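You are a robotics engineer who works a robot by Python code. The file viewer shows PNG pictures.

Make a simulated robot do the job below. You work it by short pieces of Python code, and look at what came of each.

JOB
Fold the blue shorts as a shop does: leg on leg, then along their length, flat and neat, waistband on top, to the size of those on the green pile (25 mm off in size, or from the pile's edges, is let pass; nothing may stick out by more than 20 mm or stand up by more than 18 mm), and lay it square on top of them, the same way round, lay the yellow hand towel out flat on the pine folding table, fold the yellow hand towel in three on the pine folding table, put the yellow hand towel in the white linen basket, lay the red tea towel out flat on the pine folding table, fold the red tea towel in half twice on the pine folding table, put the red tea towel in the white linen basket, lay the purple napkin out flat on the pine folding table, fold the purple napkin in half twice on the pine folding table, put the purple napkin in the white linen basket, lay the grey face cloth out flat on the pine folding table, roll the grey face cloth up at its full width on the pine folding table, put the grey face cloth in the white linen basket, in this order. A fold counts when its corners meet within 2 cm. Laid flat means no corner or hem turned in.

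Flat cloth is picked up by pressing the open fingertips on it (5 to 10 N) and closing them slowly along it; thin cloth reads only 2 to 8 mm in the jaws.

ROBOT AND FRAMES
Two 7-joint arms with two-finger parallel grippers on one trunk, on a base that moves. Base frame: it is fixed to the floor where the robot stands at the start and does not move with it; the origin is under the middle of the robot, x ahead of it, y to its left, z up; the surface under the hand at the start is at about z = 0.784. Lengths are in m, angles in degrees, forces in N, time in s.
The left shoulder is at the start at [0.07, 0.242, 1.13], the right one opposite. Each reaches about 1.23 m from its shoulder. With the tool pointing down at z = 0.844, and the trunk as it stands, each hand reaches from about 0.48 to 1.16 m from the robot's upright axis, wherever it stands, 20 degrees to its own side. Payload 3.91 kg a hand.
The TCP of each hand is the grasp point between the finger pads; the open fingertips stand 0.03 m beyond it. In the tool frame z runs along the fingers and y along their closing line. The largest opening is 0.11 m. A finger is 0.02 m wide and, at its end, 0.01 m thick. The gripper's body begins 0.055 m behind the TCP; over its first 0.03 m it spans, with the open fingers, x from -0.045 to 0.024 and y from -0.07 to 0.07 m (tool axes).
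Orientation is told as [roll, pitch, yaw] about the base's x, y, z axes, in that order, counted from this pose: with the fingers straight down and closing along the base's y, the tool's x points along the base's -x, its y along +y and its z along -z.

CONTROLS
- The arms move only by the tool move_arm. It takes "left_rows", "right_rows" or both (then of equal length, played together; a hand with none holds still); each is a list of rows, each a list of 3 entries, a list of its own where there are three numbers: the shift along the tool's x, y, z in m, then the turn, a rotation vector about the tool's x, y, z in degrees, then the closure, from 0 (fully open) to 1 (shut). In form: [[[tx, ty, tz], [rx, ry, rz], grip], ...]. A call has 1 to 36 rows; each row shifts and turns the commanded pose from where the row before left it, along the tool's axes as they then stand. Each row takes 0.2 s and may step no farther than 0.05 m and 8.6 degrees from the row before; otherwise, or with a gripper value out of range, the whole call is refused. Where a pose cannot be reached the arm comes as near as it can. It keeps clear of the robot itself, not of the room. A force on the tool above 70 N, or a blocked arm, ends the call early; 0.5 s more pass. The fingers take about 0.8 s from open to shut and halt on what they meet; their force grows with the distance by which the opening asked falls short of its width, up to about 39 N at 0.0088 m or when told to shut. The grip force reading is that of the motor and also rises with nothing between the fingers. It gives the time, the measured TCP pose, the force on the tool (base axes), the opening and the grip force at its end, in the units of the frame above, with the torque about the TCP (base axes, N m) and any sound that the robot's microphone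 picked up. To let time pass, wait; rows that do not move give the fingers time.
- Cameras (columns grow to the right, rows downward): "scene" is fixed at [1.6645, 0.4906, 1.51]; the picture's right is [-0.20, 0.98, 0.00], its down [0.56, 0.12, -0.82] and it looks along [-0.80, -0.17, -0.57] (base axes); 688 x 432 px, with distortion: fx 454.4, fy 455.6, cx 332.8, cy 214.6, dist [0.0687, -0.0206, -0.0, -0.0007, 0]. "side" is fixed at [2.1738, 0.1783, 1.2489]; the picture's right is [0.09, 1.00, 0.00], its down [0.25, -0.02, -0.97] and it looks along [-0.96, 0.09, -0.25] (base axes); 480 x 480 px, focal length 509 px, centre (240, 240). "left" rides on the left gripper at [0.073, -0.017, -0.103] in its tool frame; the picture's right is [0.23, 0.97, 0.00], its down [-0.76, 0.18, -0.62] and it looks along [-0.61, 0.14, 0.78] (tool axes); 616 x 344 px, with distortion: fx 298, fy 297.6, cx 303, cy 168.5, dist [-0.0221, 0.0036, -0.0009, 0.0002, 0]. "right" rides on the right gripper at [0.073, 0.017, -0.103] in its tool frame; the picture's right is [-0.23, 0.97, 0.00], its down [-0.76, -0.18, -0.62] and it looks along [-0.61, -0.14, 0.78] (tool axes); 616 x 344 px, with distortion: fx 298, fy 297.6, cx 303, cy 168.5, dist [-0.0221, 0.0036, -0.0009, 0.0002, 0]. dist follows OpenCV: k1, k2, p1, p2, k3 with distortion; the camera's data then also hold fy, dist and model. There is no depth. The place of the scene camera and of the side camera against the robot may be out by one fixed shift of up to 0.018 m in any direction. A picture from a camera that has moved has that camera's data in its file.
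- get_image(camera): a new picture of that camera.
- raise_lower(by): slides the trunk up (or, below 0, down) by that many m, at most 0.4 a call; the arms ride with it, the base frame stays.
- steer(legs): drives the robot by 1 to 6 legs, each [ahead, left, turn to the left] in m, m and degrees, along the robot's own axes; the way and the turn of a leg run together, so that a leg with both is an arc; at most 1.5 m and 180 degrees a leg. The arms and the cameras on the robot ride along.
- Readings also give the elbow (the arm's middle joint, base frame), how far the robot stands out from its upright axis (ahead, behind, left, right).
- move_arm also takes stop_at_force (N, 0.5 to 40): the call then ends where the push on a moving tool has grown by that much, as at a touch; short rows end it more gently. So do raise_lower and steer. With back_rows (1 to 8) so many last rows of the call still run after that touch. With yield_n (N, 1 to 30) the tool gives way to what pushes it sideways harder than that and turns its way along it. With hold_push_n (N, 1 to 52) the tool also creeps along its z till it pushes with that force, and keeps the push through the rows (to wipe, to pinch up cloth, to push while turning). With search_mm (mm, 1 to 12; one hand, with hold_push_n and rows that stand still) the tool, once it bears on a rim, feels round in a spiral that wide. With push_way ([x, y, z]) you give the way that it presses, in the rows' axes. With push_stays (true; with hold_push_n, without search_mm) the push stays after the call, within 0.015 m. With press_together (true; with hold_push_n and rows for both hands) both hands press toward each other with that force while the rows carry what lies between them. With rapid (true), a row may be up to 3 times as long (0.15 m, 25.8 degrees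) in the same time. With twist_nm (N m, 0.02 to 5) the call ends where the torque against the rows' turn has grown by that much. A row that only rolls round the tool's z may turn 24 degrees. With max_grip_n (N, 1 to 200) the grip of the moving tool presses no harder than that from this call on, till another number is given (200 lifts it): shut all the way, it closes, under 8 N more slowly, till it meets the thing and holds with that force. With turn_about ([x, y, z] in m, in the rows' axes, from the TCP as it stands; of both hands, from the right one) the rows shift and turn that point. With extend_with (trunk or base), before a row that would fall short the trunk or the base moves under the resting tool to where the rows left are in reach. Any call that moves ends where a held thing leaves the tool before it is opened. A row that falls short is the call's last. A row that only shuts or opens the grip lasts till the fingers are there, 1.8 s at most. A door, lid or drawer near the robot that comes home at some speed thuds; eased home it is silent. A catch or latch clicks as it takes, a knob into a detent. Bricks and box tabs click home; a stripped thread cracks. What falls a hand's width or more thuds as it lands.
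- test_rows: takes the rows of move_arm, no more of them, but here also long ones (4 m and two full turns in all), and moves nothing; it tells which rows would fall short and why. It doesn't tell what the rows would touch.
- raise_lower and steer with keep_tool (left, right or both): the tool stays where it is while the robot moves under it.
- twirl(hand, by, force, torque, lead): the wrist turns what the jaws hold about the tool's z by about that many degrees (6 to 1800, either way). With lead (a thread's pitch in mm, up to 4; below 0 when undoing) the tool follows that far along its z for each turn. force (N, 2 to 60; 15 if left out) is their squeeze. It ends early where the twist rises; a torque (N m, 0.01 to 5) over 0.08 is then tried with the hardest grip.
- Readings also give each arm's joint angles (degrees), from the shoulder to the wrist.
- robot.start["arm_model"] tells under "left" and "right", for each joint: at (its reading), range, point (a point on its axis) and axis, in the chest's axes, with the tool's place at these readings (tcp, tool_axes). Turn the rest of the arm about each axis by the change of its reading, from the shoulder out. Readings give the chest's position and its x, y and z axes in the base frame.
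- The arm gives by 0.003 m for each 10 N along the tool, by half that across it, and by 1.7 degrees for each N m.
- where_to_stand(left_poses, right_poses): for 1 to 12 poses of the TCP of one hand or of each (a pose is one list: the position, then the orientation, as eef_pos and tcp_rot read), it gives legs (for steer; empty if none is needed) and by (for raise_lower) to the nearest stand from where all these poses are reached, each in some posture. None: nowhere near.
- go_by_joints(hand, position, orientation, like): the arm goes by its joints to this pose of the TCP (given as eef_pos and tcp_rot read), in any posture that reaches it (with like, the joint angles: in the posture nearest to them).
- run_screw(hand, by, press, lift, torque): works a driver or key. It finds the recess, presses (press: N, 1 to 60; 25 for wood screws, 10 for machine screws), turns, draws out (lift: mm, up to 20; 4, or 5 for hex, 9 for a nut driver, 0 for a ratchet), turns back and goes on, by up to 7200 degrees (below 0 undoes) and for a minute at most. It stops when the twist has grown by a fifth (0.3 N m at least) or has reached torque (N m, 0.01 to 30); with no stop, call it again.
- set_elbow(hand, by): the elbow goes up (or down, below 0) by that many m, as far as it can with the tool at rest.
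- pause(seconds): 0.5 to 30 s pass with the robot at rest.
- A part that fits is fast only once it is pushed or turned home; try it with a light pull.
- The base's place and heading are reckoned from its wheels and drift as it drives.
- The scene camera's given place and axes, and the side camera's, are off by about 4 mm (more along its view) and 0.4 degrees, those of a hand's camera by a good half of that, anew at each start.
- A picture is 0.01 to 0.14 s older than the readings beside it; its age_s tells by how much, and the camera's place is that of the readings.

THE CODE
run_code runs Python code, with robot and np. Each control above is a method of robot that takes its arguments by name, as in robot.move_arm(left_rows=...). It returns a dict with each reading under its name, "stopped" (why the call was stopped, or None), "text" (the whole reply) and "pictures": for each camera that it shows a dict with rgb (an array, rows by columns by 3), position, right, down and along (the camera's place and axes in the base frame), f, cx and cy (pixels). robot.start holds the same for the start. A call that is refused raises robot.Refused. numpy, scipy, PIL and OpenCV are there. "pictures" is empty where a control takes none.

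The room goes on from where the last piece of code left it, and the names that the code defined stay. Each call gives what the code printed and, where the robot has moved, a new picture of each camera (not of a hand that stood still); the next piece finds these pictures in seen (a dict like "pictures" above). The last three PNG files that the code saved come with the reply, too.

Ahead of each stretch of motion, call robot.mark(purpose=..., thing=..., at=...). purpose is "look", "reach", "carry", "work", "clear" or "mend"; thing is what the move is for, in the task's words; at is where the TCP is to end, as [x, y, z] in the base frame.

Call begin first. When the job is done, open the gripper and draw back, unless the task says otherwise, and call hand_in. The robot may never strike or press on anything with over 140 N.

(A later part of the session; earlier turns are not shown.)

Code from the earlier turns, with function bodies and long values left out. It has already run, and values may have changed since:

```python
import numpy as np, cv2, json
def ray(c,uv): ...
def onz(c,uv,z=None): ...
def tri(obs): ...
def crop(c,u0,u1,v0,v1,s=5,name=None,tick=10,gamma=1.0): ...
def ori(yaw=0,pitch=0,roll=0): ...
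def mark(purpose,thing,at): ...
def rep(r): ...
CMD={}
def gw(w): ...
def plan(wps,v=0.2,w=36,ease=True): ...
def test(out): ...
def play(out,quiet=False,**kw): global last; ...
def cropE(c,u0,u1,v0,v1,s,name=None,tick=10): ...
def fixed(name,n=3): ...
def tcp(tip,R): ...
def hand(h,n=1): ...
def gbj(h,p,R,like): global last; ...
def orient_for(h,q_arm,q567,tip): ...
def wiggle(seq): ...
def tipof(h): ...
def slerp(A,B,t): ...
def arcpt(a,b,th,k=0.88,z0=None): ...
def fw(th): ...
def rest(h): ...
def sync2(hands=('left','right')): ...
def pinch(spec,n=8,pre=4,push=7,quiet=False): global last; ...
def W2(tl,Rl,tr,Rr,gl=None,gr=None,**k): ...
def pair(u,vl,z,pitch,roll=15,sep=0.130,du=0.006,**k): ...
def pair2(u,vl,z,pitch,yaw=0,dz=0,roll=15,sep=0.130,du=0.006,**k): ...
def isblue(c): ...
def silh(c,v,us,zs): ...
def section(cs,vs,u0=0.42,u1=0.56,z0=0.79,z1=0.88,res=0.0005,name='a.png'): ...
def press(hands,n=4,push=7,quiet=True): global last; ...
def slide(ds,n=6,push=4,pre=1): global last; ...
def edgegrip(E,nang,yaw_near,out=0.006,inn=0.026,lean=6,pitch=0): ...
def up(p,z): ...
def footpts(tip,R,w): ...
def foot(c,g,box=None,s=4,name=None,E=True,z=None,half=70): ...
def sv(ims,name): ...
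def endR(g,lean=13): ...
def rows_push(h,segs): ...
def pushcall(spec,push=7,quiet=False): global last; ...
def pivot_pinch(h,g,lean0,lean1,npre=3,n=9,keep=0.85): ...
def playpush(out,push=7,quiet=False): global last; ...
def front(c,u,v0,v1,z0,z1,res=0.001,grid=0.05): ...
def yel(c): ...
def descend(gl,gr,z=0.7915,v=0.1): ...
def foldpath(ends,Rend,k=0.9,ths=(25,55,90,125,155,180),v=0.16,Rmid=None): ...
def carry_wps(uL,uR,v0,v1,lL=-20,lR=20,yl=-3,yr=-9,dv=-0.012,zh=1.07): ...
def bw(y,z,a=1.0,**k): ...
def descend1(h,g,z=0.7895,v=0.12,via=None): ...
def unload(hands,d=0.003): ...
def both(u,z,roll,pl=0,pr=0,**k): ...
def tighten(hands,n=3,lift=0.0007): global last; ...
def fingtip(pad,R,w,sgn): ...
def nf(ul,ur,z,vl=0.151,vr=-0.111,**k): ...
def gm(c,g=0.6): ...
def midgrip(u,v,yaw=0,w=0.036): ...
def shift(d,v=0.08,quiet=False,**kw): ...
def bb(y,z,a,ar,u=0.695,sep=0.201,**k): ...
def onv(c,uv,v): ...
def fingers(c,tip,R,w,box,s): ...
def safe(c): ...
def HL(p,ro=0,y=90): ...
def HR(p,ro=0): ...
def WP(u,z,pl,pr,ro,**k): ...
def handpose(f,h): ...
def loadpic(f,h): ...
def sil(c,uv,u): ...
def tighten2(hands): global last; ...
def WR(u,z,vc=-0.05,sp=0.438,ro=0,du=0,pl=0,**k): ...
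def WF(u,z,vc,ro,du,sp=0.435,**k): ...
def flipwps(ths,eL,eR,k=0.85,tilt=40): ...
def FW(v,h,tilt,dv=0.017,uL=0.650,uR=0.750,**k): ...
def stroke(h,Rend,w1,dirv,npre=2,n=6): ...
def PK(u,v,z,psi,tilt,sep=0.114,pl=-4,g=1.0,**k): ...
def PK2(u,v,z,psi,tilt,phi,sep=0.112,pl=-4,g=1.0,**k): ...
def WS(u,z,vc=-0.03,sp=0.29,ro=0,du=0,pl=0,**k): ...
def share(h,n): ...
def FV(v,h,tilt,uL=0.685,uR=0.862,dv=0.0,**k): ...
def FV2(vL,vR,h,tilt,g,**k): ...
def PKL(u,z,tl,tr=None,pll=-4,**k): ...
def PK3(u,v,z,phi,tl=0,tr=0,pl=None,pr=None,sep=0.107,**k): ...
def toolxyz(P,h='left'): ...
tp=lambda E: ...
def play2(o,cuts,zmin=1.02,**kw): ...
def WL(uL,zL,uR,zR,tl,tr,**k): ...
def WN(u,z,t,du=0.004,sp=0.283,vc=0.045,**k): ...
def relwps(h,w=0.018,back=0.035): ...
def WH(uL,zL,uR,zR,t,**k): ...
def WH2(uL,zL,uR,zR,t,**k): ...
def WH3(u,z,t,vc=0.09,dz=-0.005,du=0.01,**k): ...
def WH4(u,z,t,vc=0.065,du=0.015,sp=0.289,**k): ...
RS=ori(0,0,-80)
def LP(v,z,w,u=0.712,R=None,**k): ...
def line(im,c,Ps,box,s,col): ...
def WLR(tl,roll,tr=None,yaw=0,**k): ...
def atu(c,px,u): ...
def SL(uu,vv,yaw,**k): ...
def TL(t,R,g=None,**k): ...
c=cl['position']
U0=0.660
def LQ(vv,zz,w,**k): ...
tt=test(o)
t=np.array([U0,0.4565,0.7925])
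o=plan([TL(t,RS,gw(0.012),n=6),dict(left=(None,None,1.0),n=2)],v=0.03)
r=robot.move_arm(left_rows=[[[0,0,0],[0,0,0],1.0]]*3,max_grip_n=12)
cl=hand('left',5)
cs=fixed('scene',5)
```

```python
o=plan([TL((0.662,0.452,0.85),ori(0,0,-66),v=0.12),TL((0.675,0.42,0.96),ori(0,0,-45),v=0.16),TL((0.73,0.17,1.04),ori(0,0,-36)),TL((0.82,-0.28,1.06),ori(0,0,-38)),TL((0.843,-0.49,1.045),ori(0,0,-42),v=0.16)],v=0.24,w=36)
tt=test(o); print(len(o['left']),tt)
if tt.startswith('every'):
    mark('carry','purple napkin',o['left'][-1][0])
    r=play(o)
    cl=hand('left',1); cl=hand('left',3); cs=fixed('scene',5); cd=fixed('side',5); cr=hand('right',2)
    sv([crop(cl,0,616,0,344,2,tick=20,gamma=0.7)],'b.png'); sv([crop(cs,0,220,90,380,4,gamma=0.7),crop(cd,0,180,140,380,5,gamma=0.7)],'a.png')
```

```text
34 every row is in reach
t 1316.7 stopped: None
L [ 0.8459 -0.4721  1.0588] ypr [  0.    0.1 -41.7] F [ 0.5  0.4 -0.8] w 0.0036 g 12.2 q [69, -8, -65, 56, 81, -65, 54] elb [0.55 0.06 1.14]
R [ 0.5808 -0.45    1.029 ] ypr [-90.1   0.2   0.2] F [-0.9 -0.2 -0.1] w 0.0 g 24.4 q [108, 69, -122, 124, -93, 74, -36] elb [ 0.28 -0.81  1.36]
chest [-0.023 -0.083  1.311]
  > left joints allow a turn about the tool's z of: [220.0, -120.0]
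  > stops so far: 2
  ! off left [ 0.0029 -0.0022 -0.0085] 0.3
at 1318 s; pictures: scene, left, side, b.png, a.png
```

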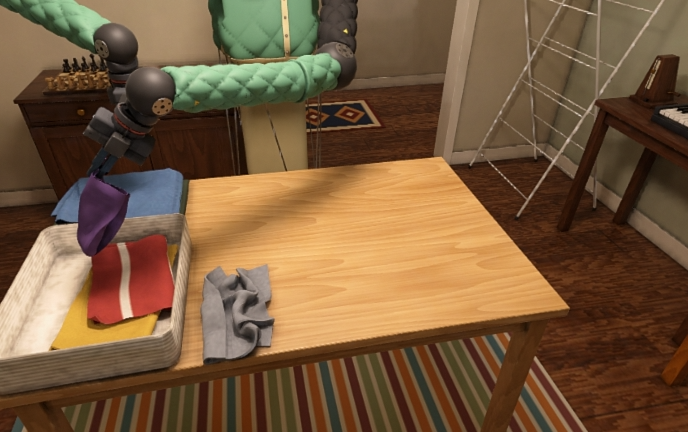

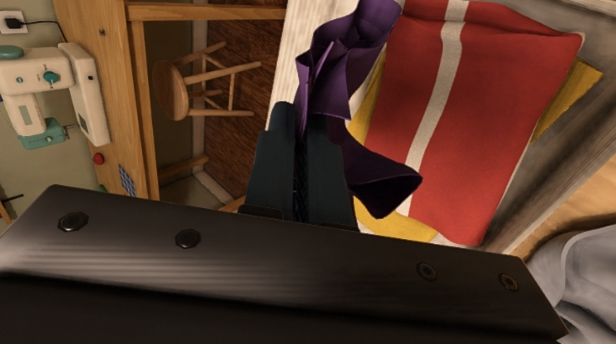

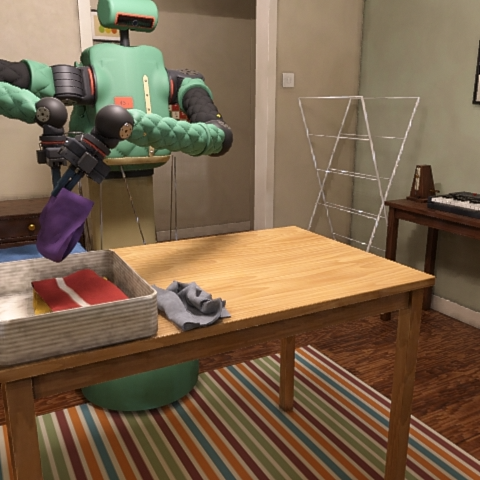

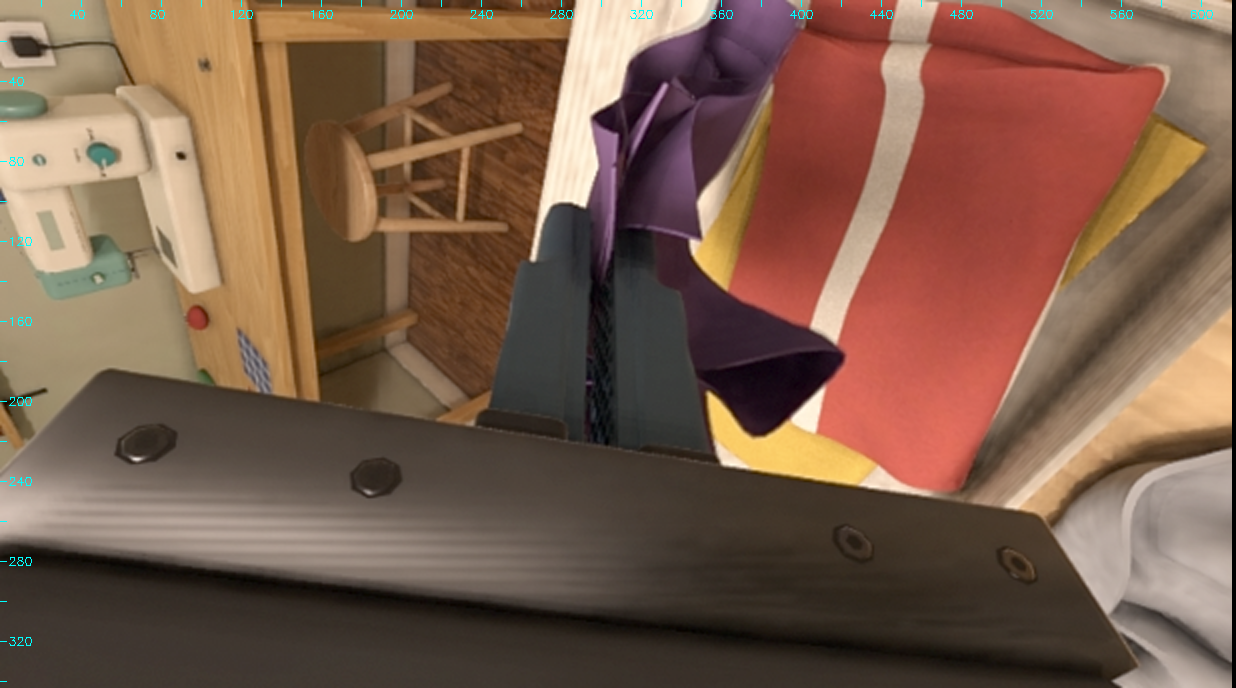

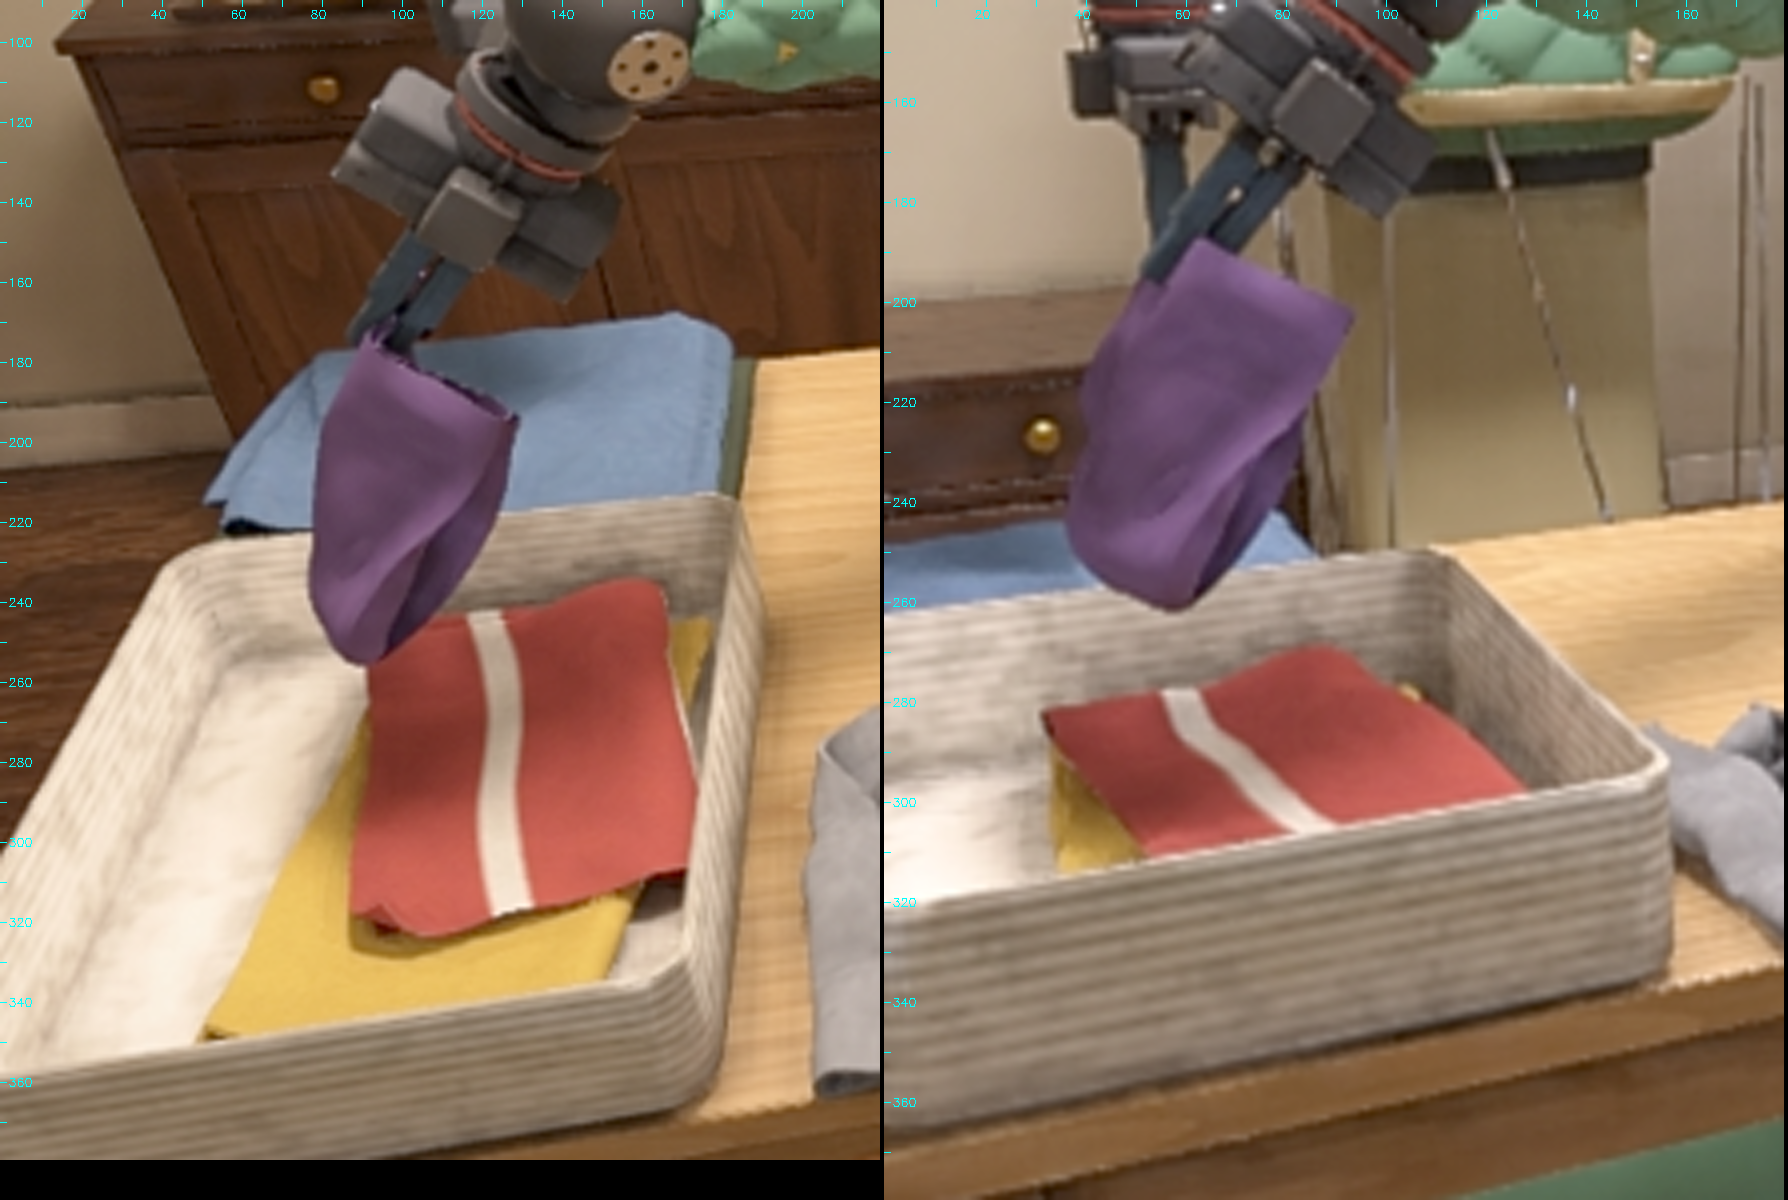

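```python
p,R=rest('left'); print('tip',p+0.03*R[:,2])
print('far end',tri([(cs,(128,194)),(cd,(93,202)),(cl,(421,178))]))
print('bottom',tri([(cs,(91,255)),(cd,(58,261))]))
print('bulge',tri([(cs,(93,173)),(cd,(63,187))]))
print('red near-left',tri([(cs,(162,235)),(cd,(89,269.5)),(cl,(580,34))]))
print('stripe near',tri([(cs,(120.5,242.5)),(cd,(58.5,277.5))]))
print('stripe far',tri([(cs,(127,317)),(cl,(403,212))]))
print('red near-right',tri([(cs,(93,250)),(cd,(31,281.5))]))
# stripe mid heights: intersect stripe seen from scene with stripe seen from the left camera
for a in [(124,256),(125.5,270),(124,285),(124,300)]:
    best=None
    pts=np.array([(454,20),(451,45),(451,70),(445,95),(435,120),(421,145),(413,165),(405,205)],float)
    for s in np.linspace(0,len(pts)-1,150):
        i=min(int(s),len(pts)-2); q=pts[i]+(pts[i+1]-pts[i])*(s-i)
        P,e=tri([(cs,a),(cl,tuple(q))]); ee=np.abs(e).sum()
        if best is None or ee<best[0]: best=(ee,P,q)
    print(a,best[1].round(3),best[2].round(0),round(best[0],1))
```

```text
tip [ 0.84550199 -0.49339584  1.03750168]
far end (array([ 0.8611703 , -0.4236185 ,  1.00825739]), [[3.1, -5.2], [-6.2, 5.1], [5.1, 22.5]])
bottom (array([ 0.93718649, -0.5083077 ,  0.9085571 ]), [[0.3, 0.3], [-0.3, -0.2]])
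bulge (array([ 0.88158557, -0.47552918,  1.06195154]), [[-0.3, -0.2], [0.2, 0.2]])
red near-left (array([ 0.77951296, -0.41239328,  0.82743468]), [[-0.7, -0.2], [1.2, 0.2], [-1.4, -1.5]])
stripe near (array([ 0.79986884, -0.49684883,  0.82835821]), [[1.4, 1.2], [-1.2, -1.1]])
stripe far (array([ 1.02398997, -0.44977782,  0.81264331]), [[-0.1, 0.0], [0.2, 0.1]])
red near-right (array([ 0.80847448, -0.55811699,  0.82657285]), [[-0.4, -0.4], [0.4, 0.4]])
(124, 256) [ 0.901 -0.464  0.87 ] [421. 144.] 0.0
(125.5, 270) [ 0.851 -0.489  0.79 ] [450.  73.] 0.0
(124, 285) [ 0.851 -0.503  0.745] [451.  63.] 0.0
(124, 300) [ 0.86  -0.511  0.707] [451.  65.] 0.0
at 1318 s; pictures: none, as the robot has not moved
```

```python
o=plan([TL((0.843,-0.518,1.0),ori(0,0,-46)),TL((0.843,-0.516,0.962),ori(0,0,-48)),TL((0.842,-0.485,0.94),ori(0,0,-48)),TL((0.841,-0.455,0.915),ori(0,0,-46))],v=0.07,w=20)
tt=test(o); print(len(o['left']),tt)
if tt.startswith('every'):
    mark('carry','purple napkin',tcp((0.843,-0.42,0.85),ori(0,0,-40)))
    r=play(o)
    cl=hand('left',1); cl=hand('left',3); cs=fixed('scene',5); cd=fixed('side',5); cr=hand('right',2)
    sv([crop(cl,0,616,0,344,2,tick=20,gamma=0.7)],'b.png'); sv([crop(cs,40,220,160,360,5,gamma=0.7),crop(cd,0,180,200,340,5,gamma=0.7)],'a.png')
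```

```text
14 every row is in reach
t 1321.6 stopped: None
L [ 0.8449 -0.4343  0.9274] ypr [ -0.1   0.1 -45.9] F [-0.2 -0.8  0.5] w 0.0036 g 12.1 q [60, -5, -66, 56, 82, -57, 44] elb [0.53 0.09 1.05]
R [ 0.5811 -0.4496  1.029 ] ypr [-90.1   0.1   0.2] F [-0.2 -0.1 -0.6] w 0.0 g 24.4 q [108, 69, -122, 124, -93, 74, -36] elb [ 0.28 -0.81  1.36]
chest [-0.023 -0.083  1.308]
  > left joints allow a turn about the tool's z of: [210.0, -130.0]
  > stops so far: 2
  ! off left [ 0.0039 -0.0009 -0.0084] 0.2
at 1322 s; pictures: scene, left, side, b.png, a.png
```

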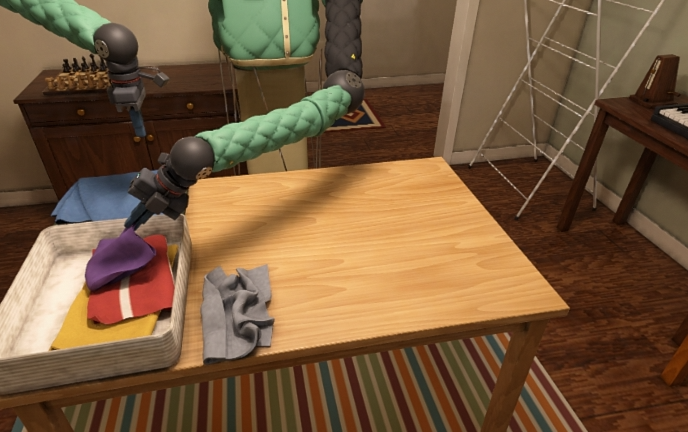

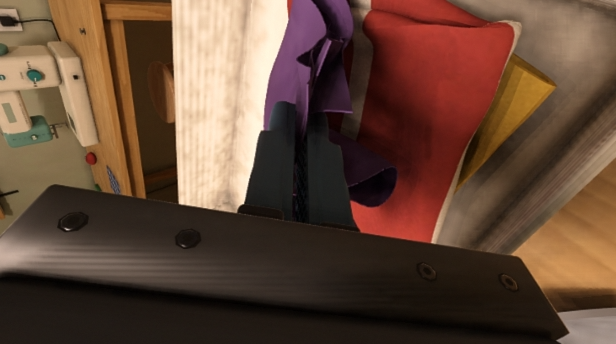

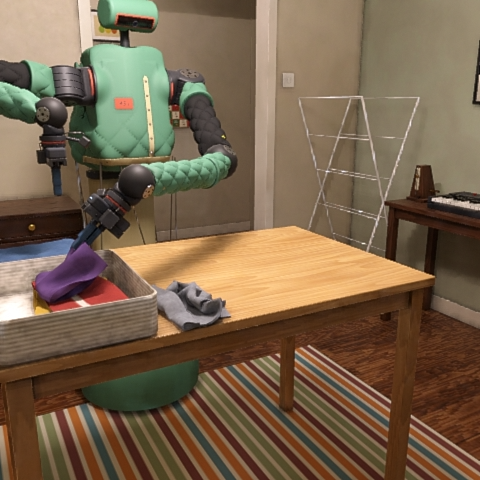

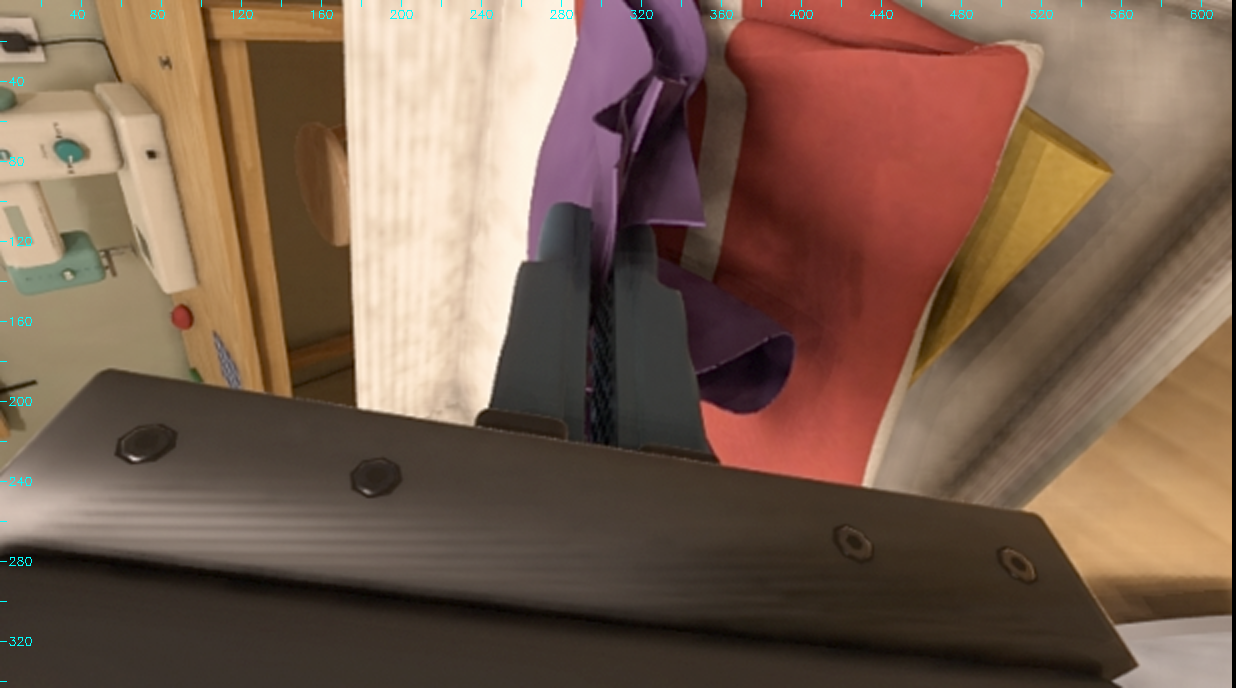

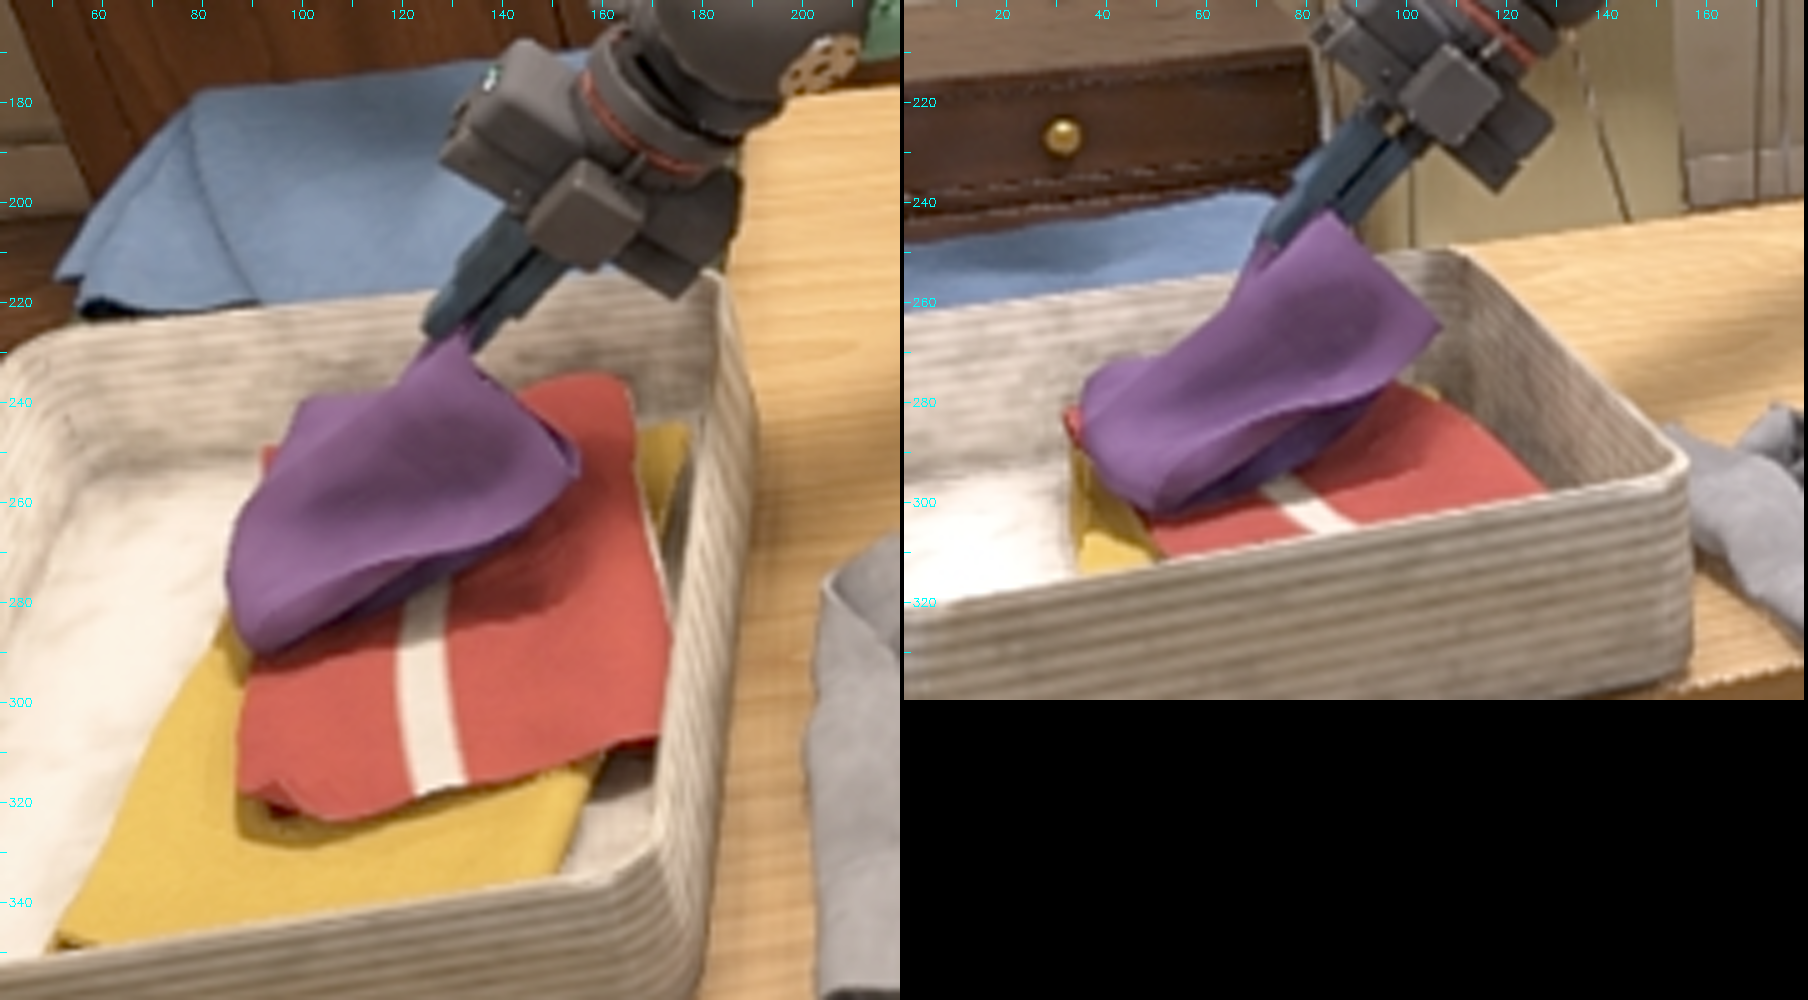

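```python
o=plan([TL((0.840,-0.43,0.885),ori(0,0,-43)),TL((0.833,-0.421,0.852),ori(0,0,-40))],v=0.05,w=20)
tt=test(o); print(len(o['left']),tt)
if tt.startswith('every'):
    r=play(o)
    cl=hand('left',1); cl=hand('left',3); cs=fixed('scene',5); cd=fixed('side',5); cr=hand('right',2)
    sv([crop(cl,0,616,0,344,2,tick=20,gamma=0.7)],'b.png'); sv([crop(cs,40,220,160,360,5,gamma=0.7),crop(cd,0,180,200,340,5,gamma=0.7)],'a.png')
```

```text
9 every row is in reach
t 1323.9 stopped: None
L [ 0.8354 -0.4017  0.867 ] ypr [  0.2   0.1 -39.9] F [-0.4 -0.1  0.4] w 0.0036 g 11.9 q [58, -3, -68, 57, 78, -59, 46] elb [0.52 0.1  1.04]
R [ 0.5809 -0.4497  1.0291] ypr [-90.1   0.1   0.2] F [-0.2  0.1  0.3] w 0.0 g 24.9 q [108, 69, -122, 124, -93, 74, -36] elb [ 0.28 -0.81  1.36]
chest [-0.023 -0.082  1.308]
  > left joints allow a turn about the tool's z of: [220.0, -130.0]
  > stops so far: 2
  ! off left [ 0.0024  0.0001 -0.008 ] 0.2
at 1324 s; pictures: scene, left, side, b.png, a.png
```

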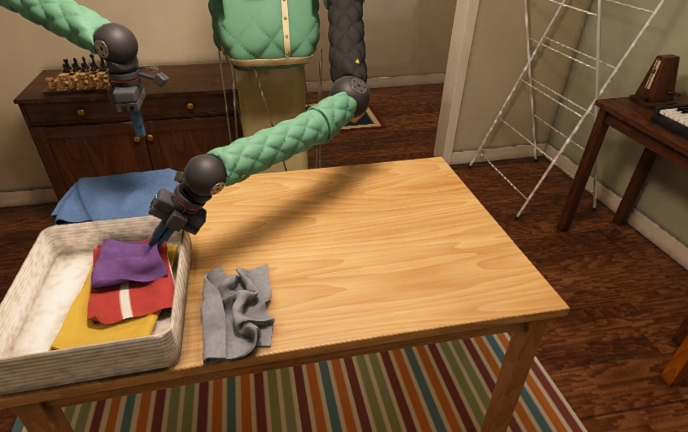

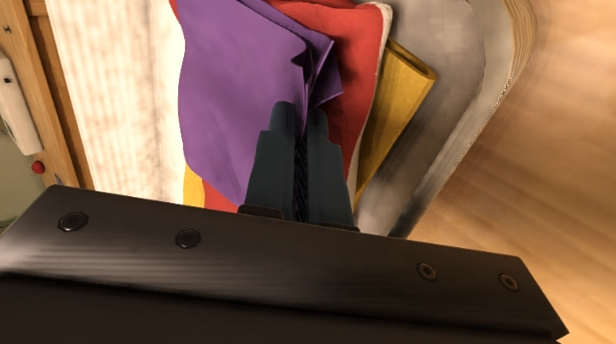

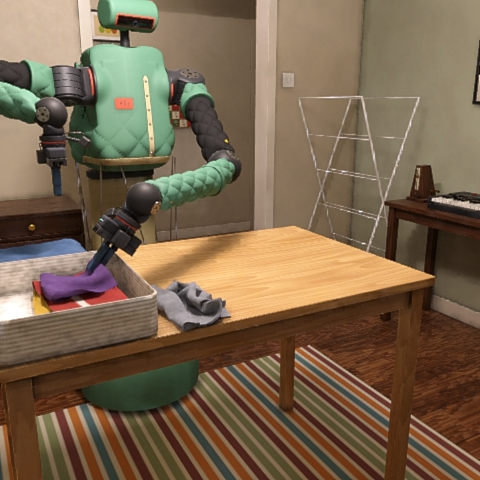

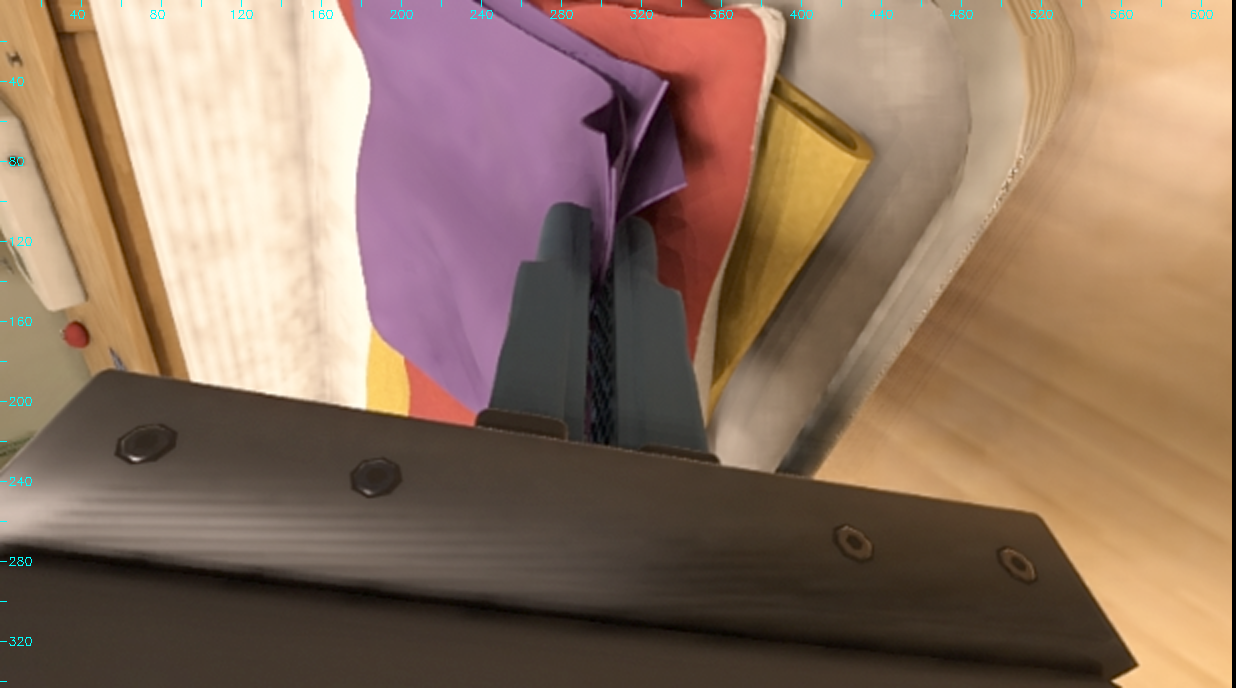

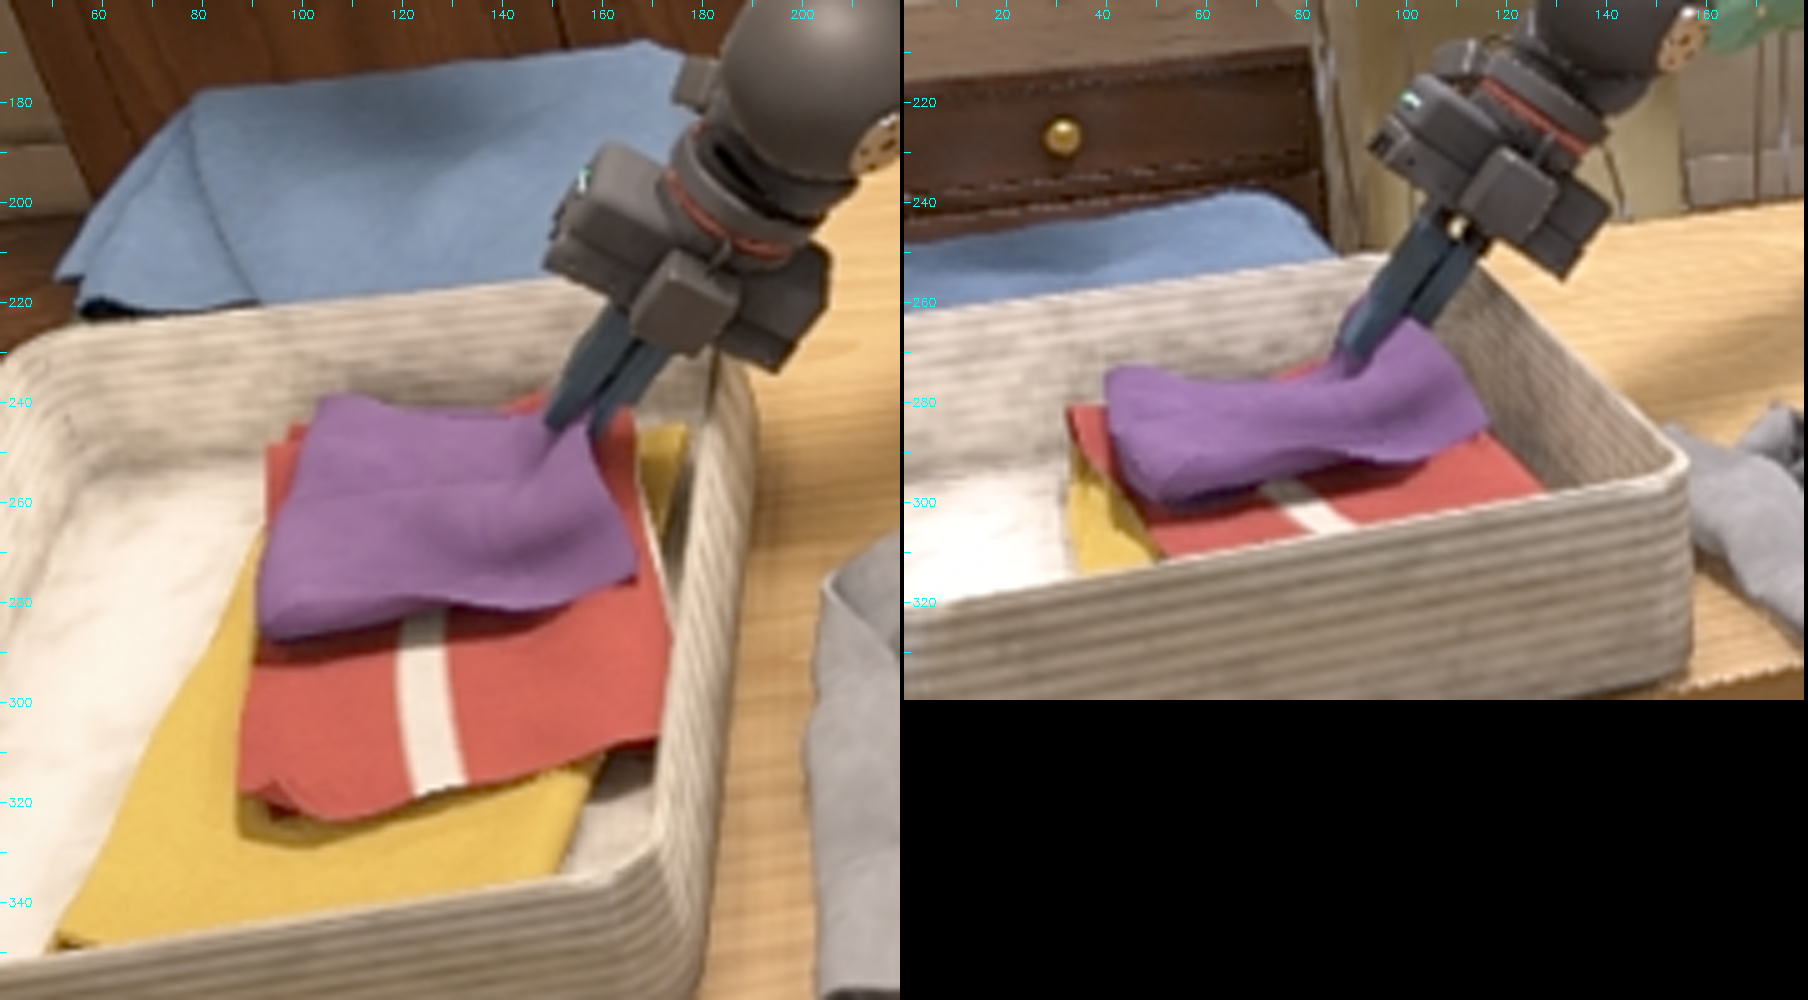

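```python
print(onz(cl,[(507,90),(440,172),(398,230),(520,92),(450,175),(410,233)],0.873).round(3))
R=CMD['left'][1]; n=R[:,1]*np.sign(R[2,1]); t0=tipof('left'); L0=t0-n*0.0018
def LR(L,roll,w,**k):
    R=ori(0,0,roll); n=R[:,1]*np.sign(R[2,1]); return TL(np.array(L)+n*w/2,R,gw(w),**k)
o1=plan([LR(L0,-40,0.018,n=3)],v=0.05)
CM=dict(CMD); CMD['left']=list(o1['left'][-1])
o2=plan([LR(L0+[0,0.017,0.006],-31,0.018,v=0.03),LR(L0+[0,0.028,0.04],-28,0.018,v=0.06),LR(L0+[0,0.02,0.09],-28,0.018,v=0.1)],w=20)
CMD.update(CM)
print(L0,test({'left':o1['left']+o2['left']}))
```

```text
[[ 0.778 -0.348  0.873]
 [ 0.804 -0.35   0.873]
 [ 0.83  -0.351  0.873]
 [ 0.777 -0.346  0.873]
 [ 0.803 -0.348  0.873]
 [ 0.828 -0.347  0.873]]
[ 0.833      -0.41962112  0.85084298] every row is in reach
at 1324 s; pictures: scene, side
```

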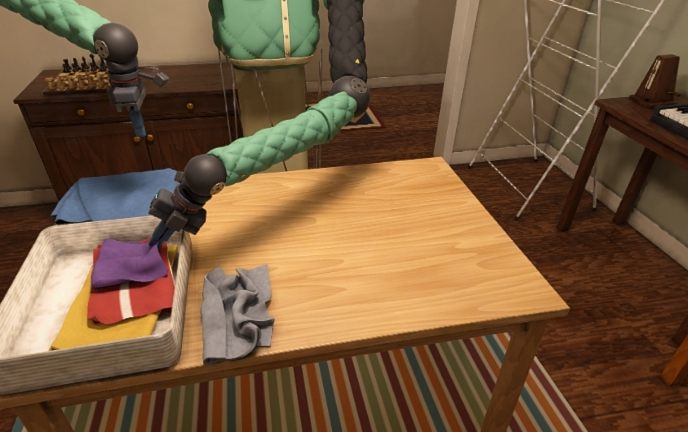

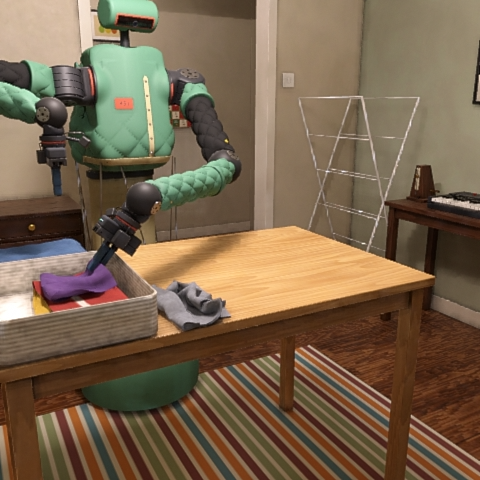

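```python
CM=dict(CMD); CMD['left']=list(o1['left'][-1])
o2=plan([LR(L0+[0,0.024,0.003],-30,0.018,v=0.03),LR(L0+[0,0.036,0.035],-27,0.018,v=0.06),LR(L0+[-0.015,0.025,0.075],-25,0.018,v=0.1)],w=20)
CMD.update(CM)
mark('clear','purple napkin',o2['left'][-1][0])
r=play({'left':o1['left']+[o1['left'][-1]]},quiet=True,max_grip_n=200); print(r['left_grip_width'],r['stopped'])
r=play(o2)
cl=hand('left',1); cl=hand('left',4); cs=fixed('scene',5); cd=fixed('side',5); cr=hand('right',2)
sv([crop(cl,150,450,0,220,4,tick=10,gamma=0.7)],'b.png'); sv([crop(cs,70,200,215,335,8,gamma=0.7),crop(cd,20,150,240,320,6,gamma=0.7)],'a.png')
```

```text
! off left [ 0.004  -0.0007 -0.0081] 0.5
0.0173 None
t 1327.5 stopped: None
L [ 0.8223 -0.3929  0.9493] ypr [  0.1  -0.  -24.7] F [ 0.3 -0.4  0.3] w 0.0173 g 0.0 q [67, -2, -74, 62, 75, -72, 59] elb [0.56 0.11 1.11]
R [ 0.5809 -0.4497  1.0291] ypr [-90.1   0.1   0.2] F [-0.2  0.2  0.2] w 0.0 g 24.2 q [108, 69, -122, 124, -93, 74, -36] elb [ 0.28 -0.81  1.36]
chest [-0.023 -0.083  1.308]
  > left joints allow a turn about the tool's z of: [230.0, -120.0]
  > stops so far: 2
  ! off left [ 0.0043 -0.0028 -0.0075] 0.3
at 1328 s; pictures: scene, left, side, b.png, a.png
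```

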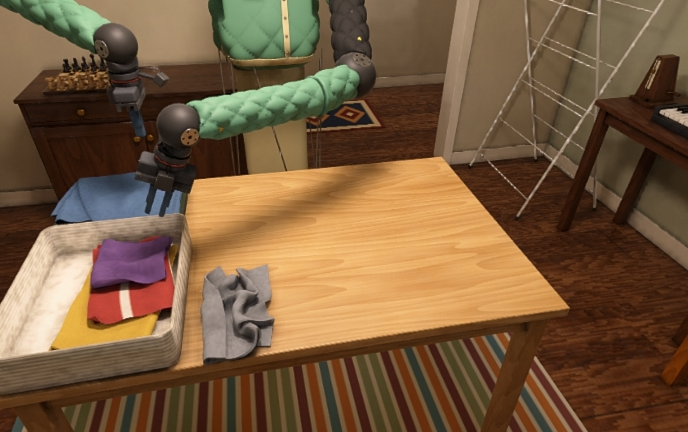

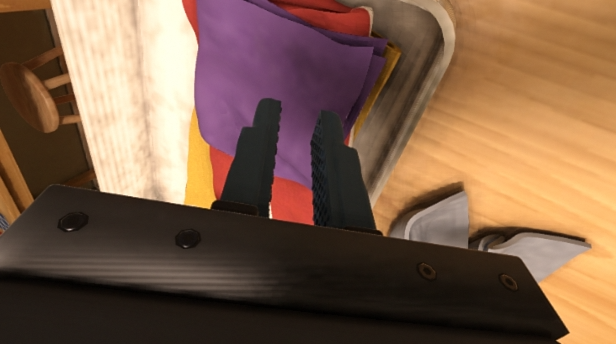

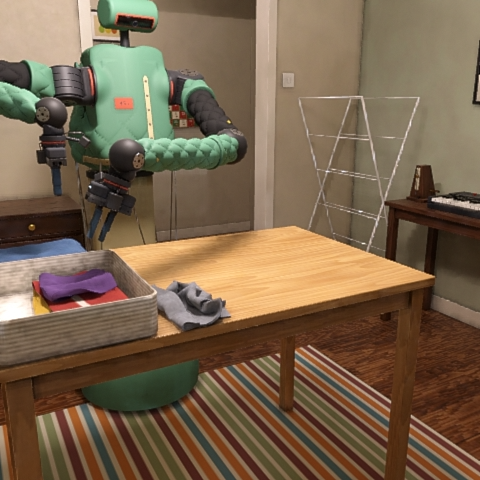

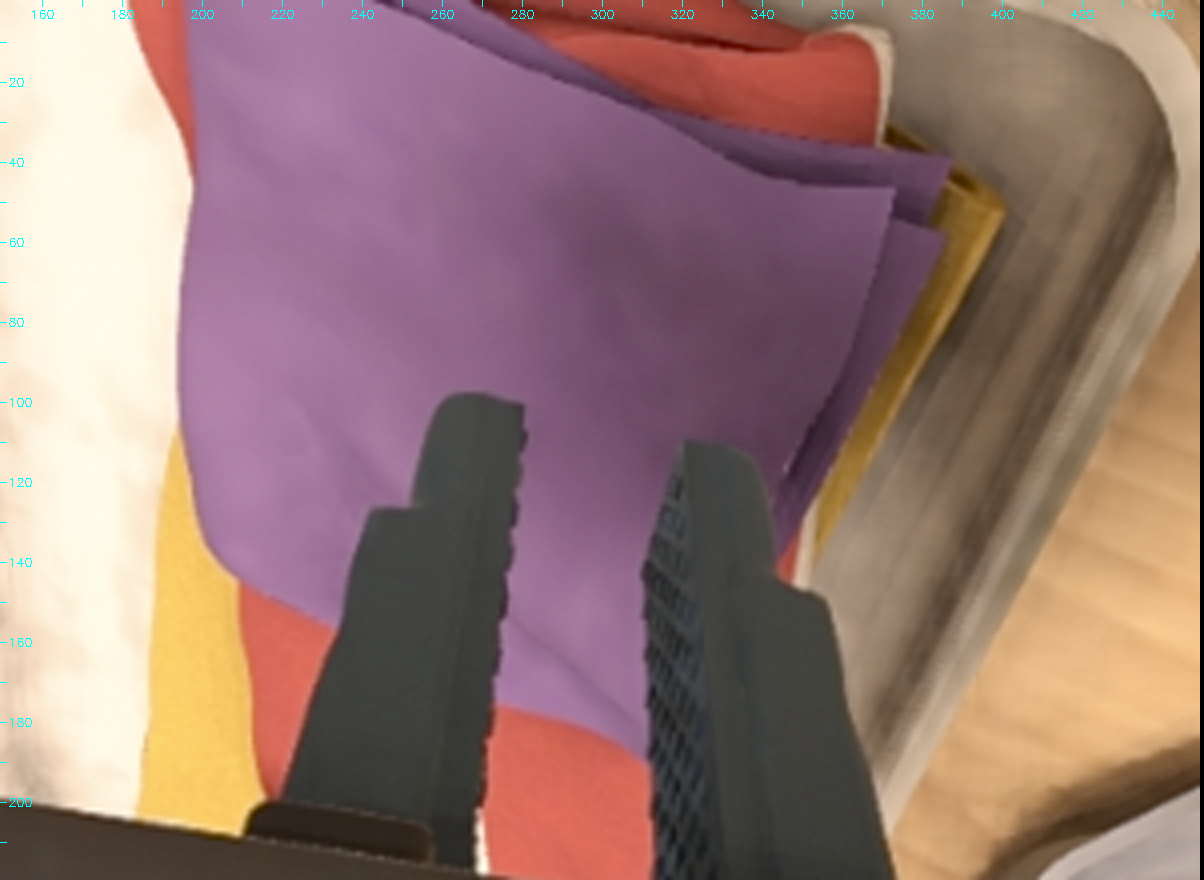

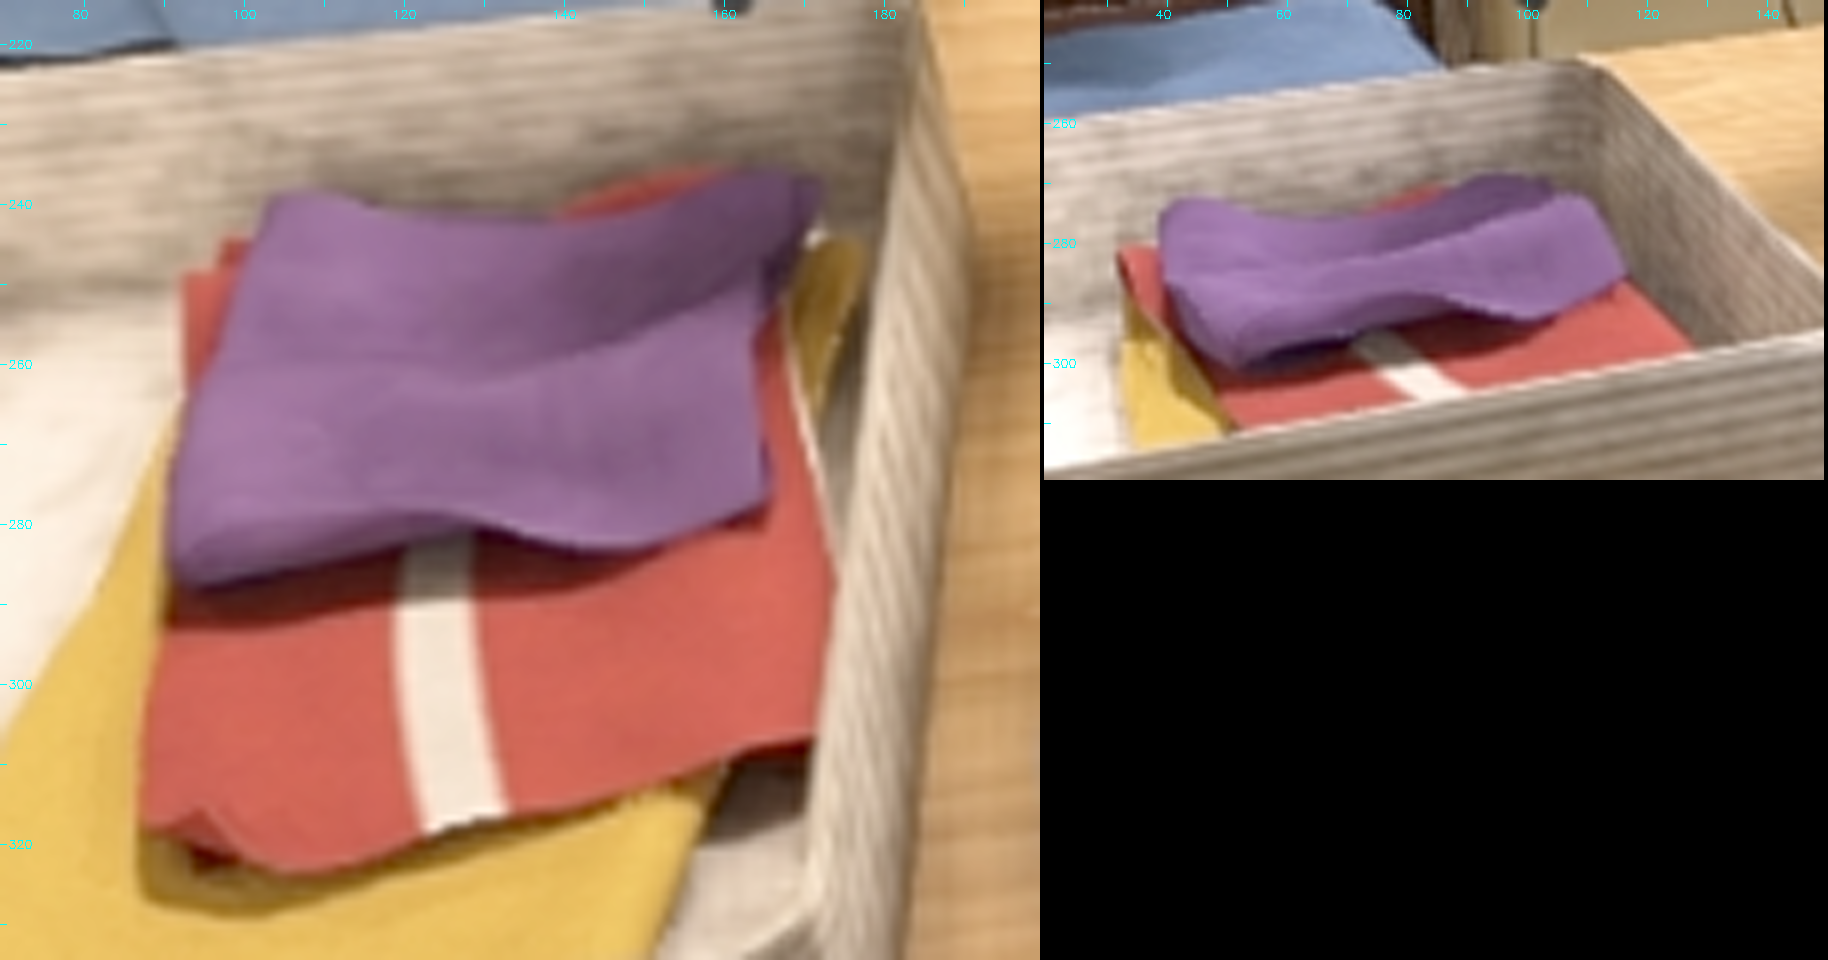

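```python
clP=cl
for nm,a in [('L2',(387,39)),('L4',(373,46)),('L3',(386,58))]:
    print(nm,onz(cl,[a],0.832).round(4),onz(cl,[a],0.838).round(4))
print(tri([(cl,(373,46)),(cs,(168.5,236.3))]),tri([(cl,(386,58)),(cs,(172.3,238))]))
cs=fixed('scene',10); cd=fixed('side',10)
sv([cropE(cs,190,290,255,370,9),cropE(cd,145,240,270,340,9)],'a.png')
sv([cropE(cl,380,616,170,344,5)],'b.png')
```

```text
L2 [ 0.7895 -0.3892  0.832 ] [ 0.7883 -0.3885  0.838 ]
L4 [ 0.7966 -0.3964  0.832 ] [ 0.7953 -0.3954  0.838 ]
L3 [ 0.8009 -0.3851  0.832 ] [ 0.7994 -0.3845  0.838 ]
(array([ 0.79616118, -0.39456824,  0.83289918]), [[2.4, 0.4], [-0.7, 0.0]]) (array([ 0.80121466, -0.38477339,  0.83028711]), [[0.8, 0.1], [-0.2, 0.0]])
at 1328 s; pictures: a.png, b.png
```

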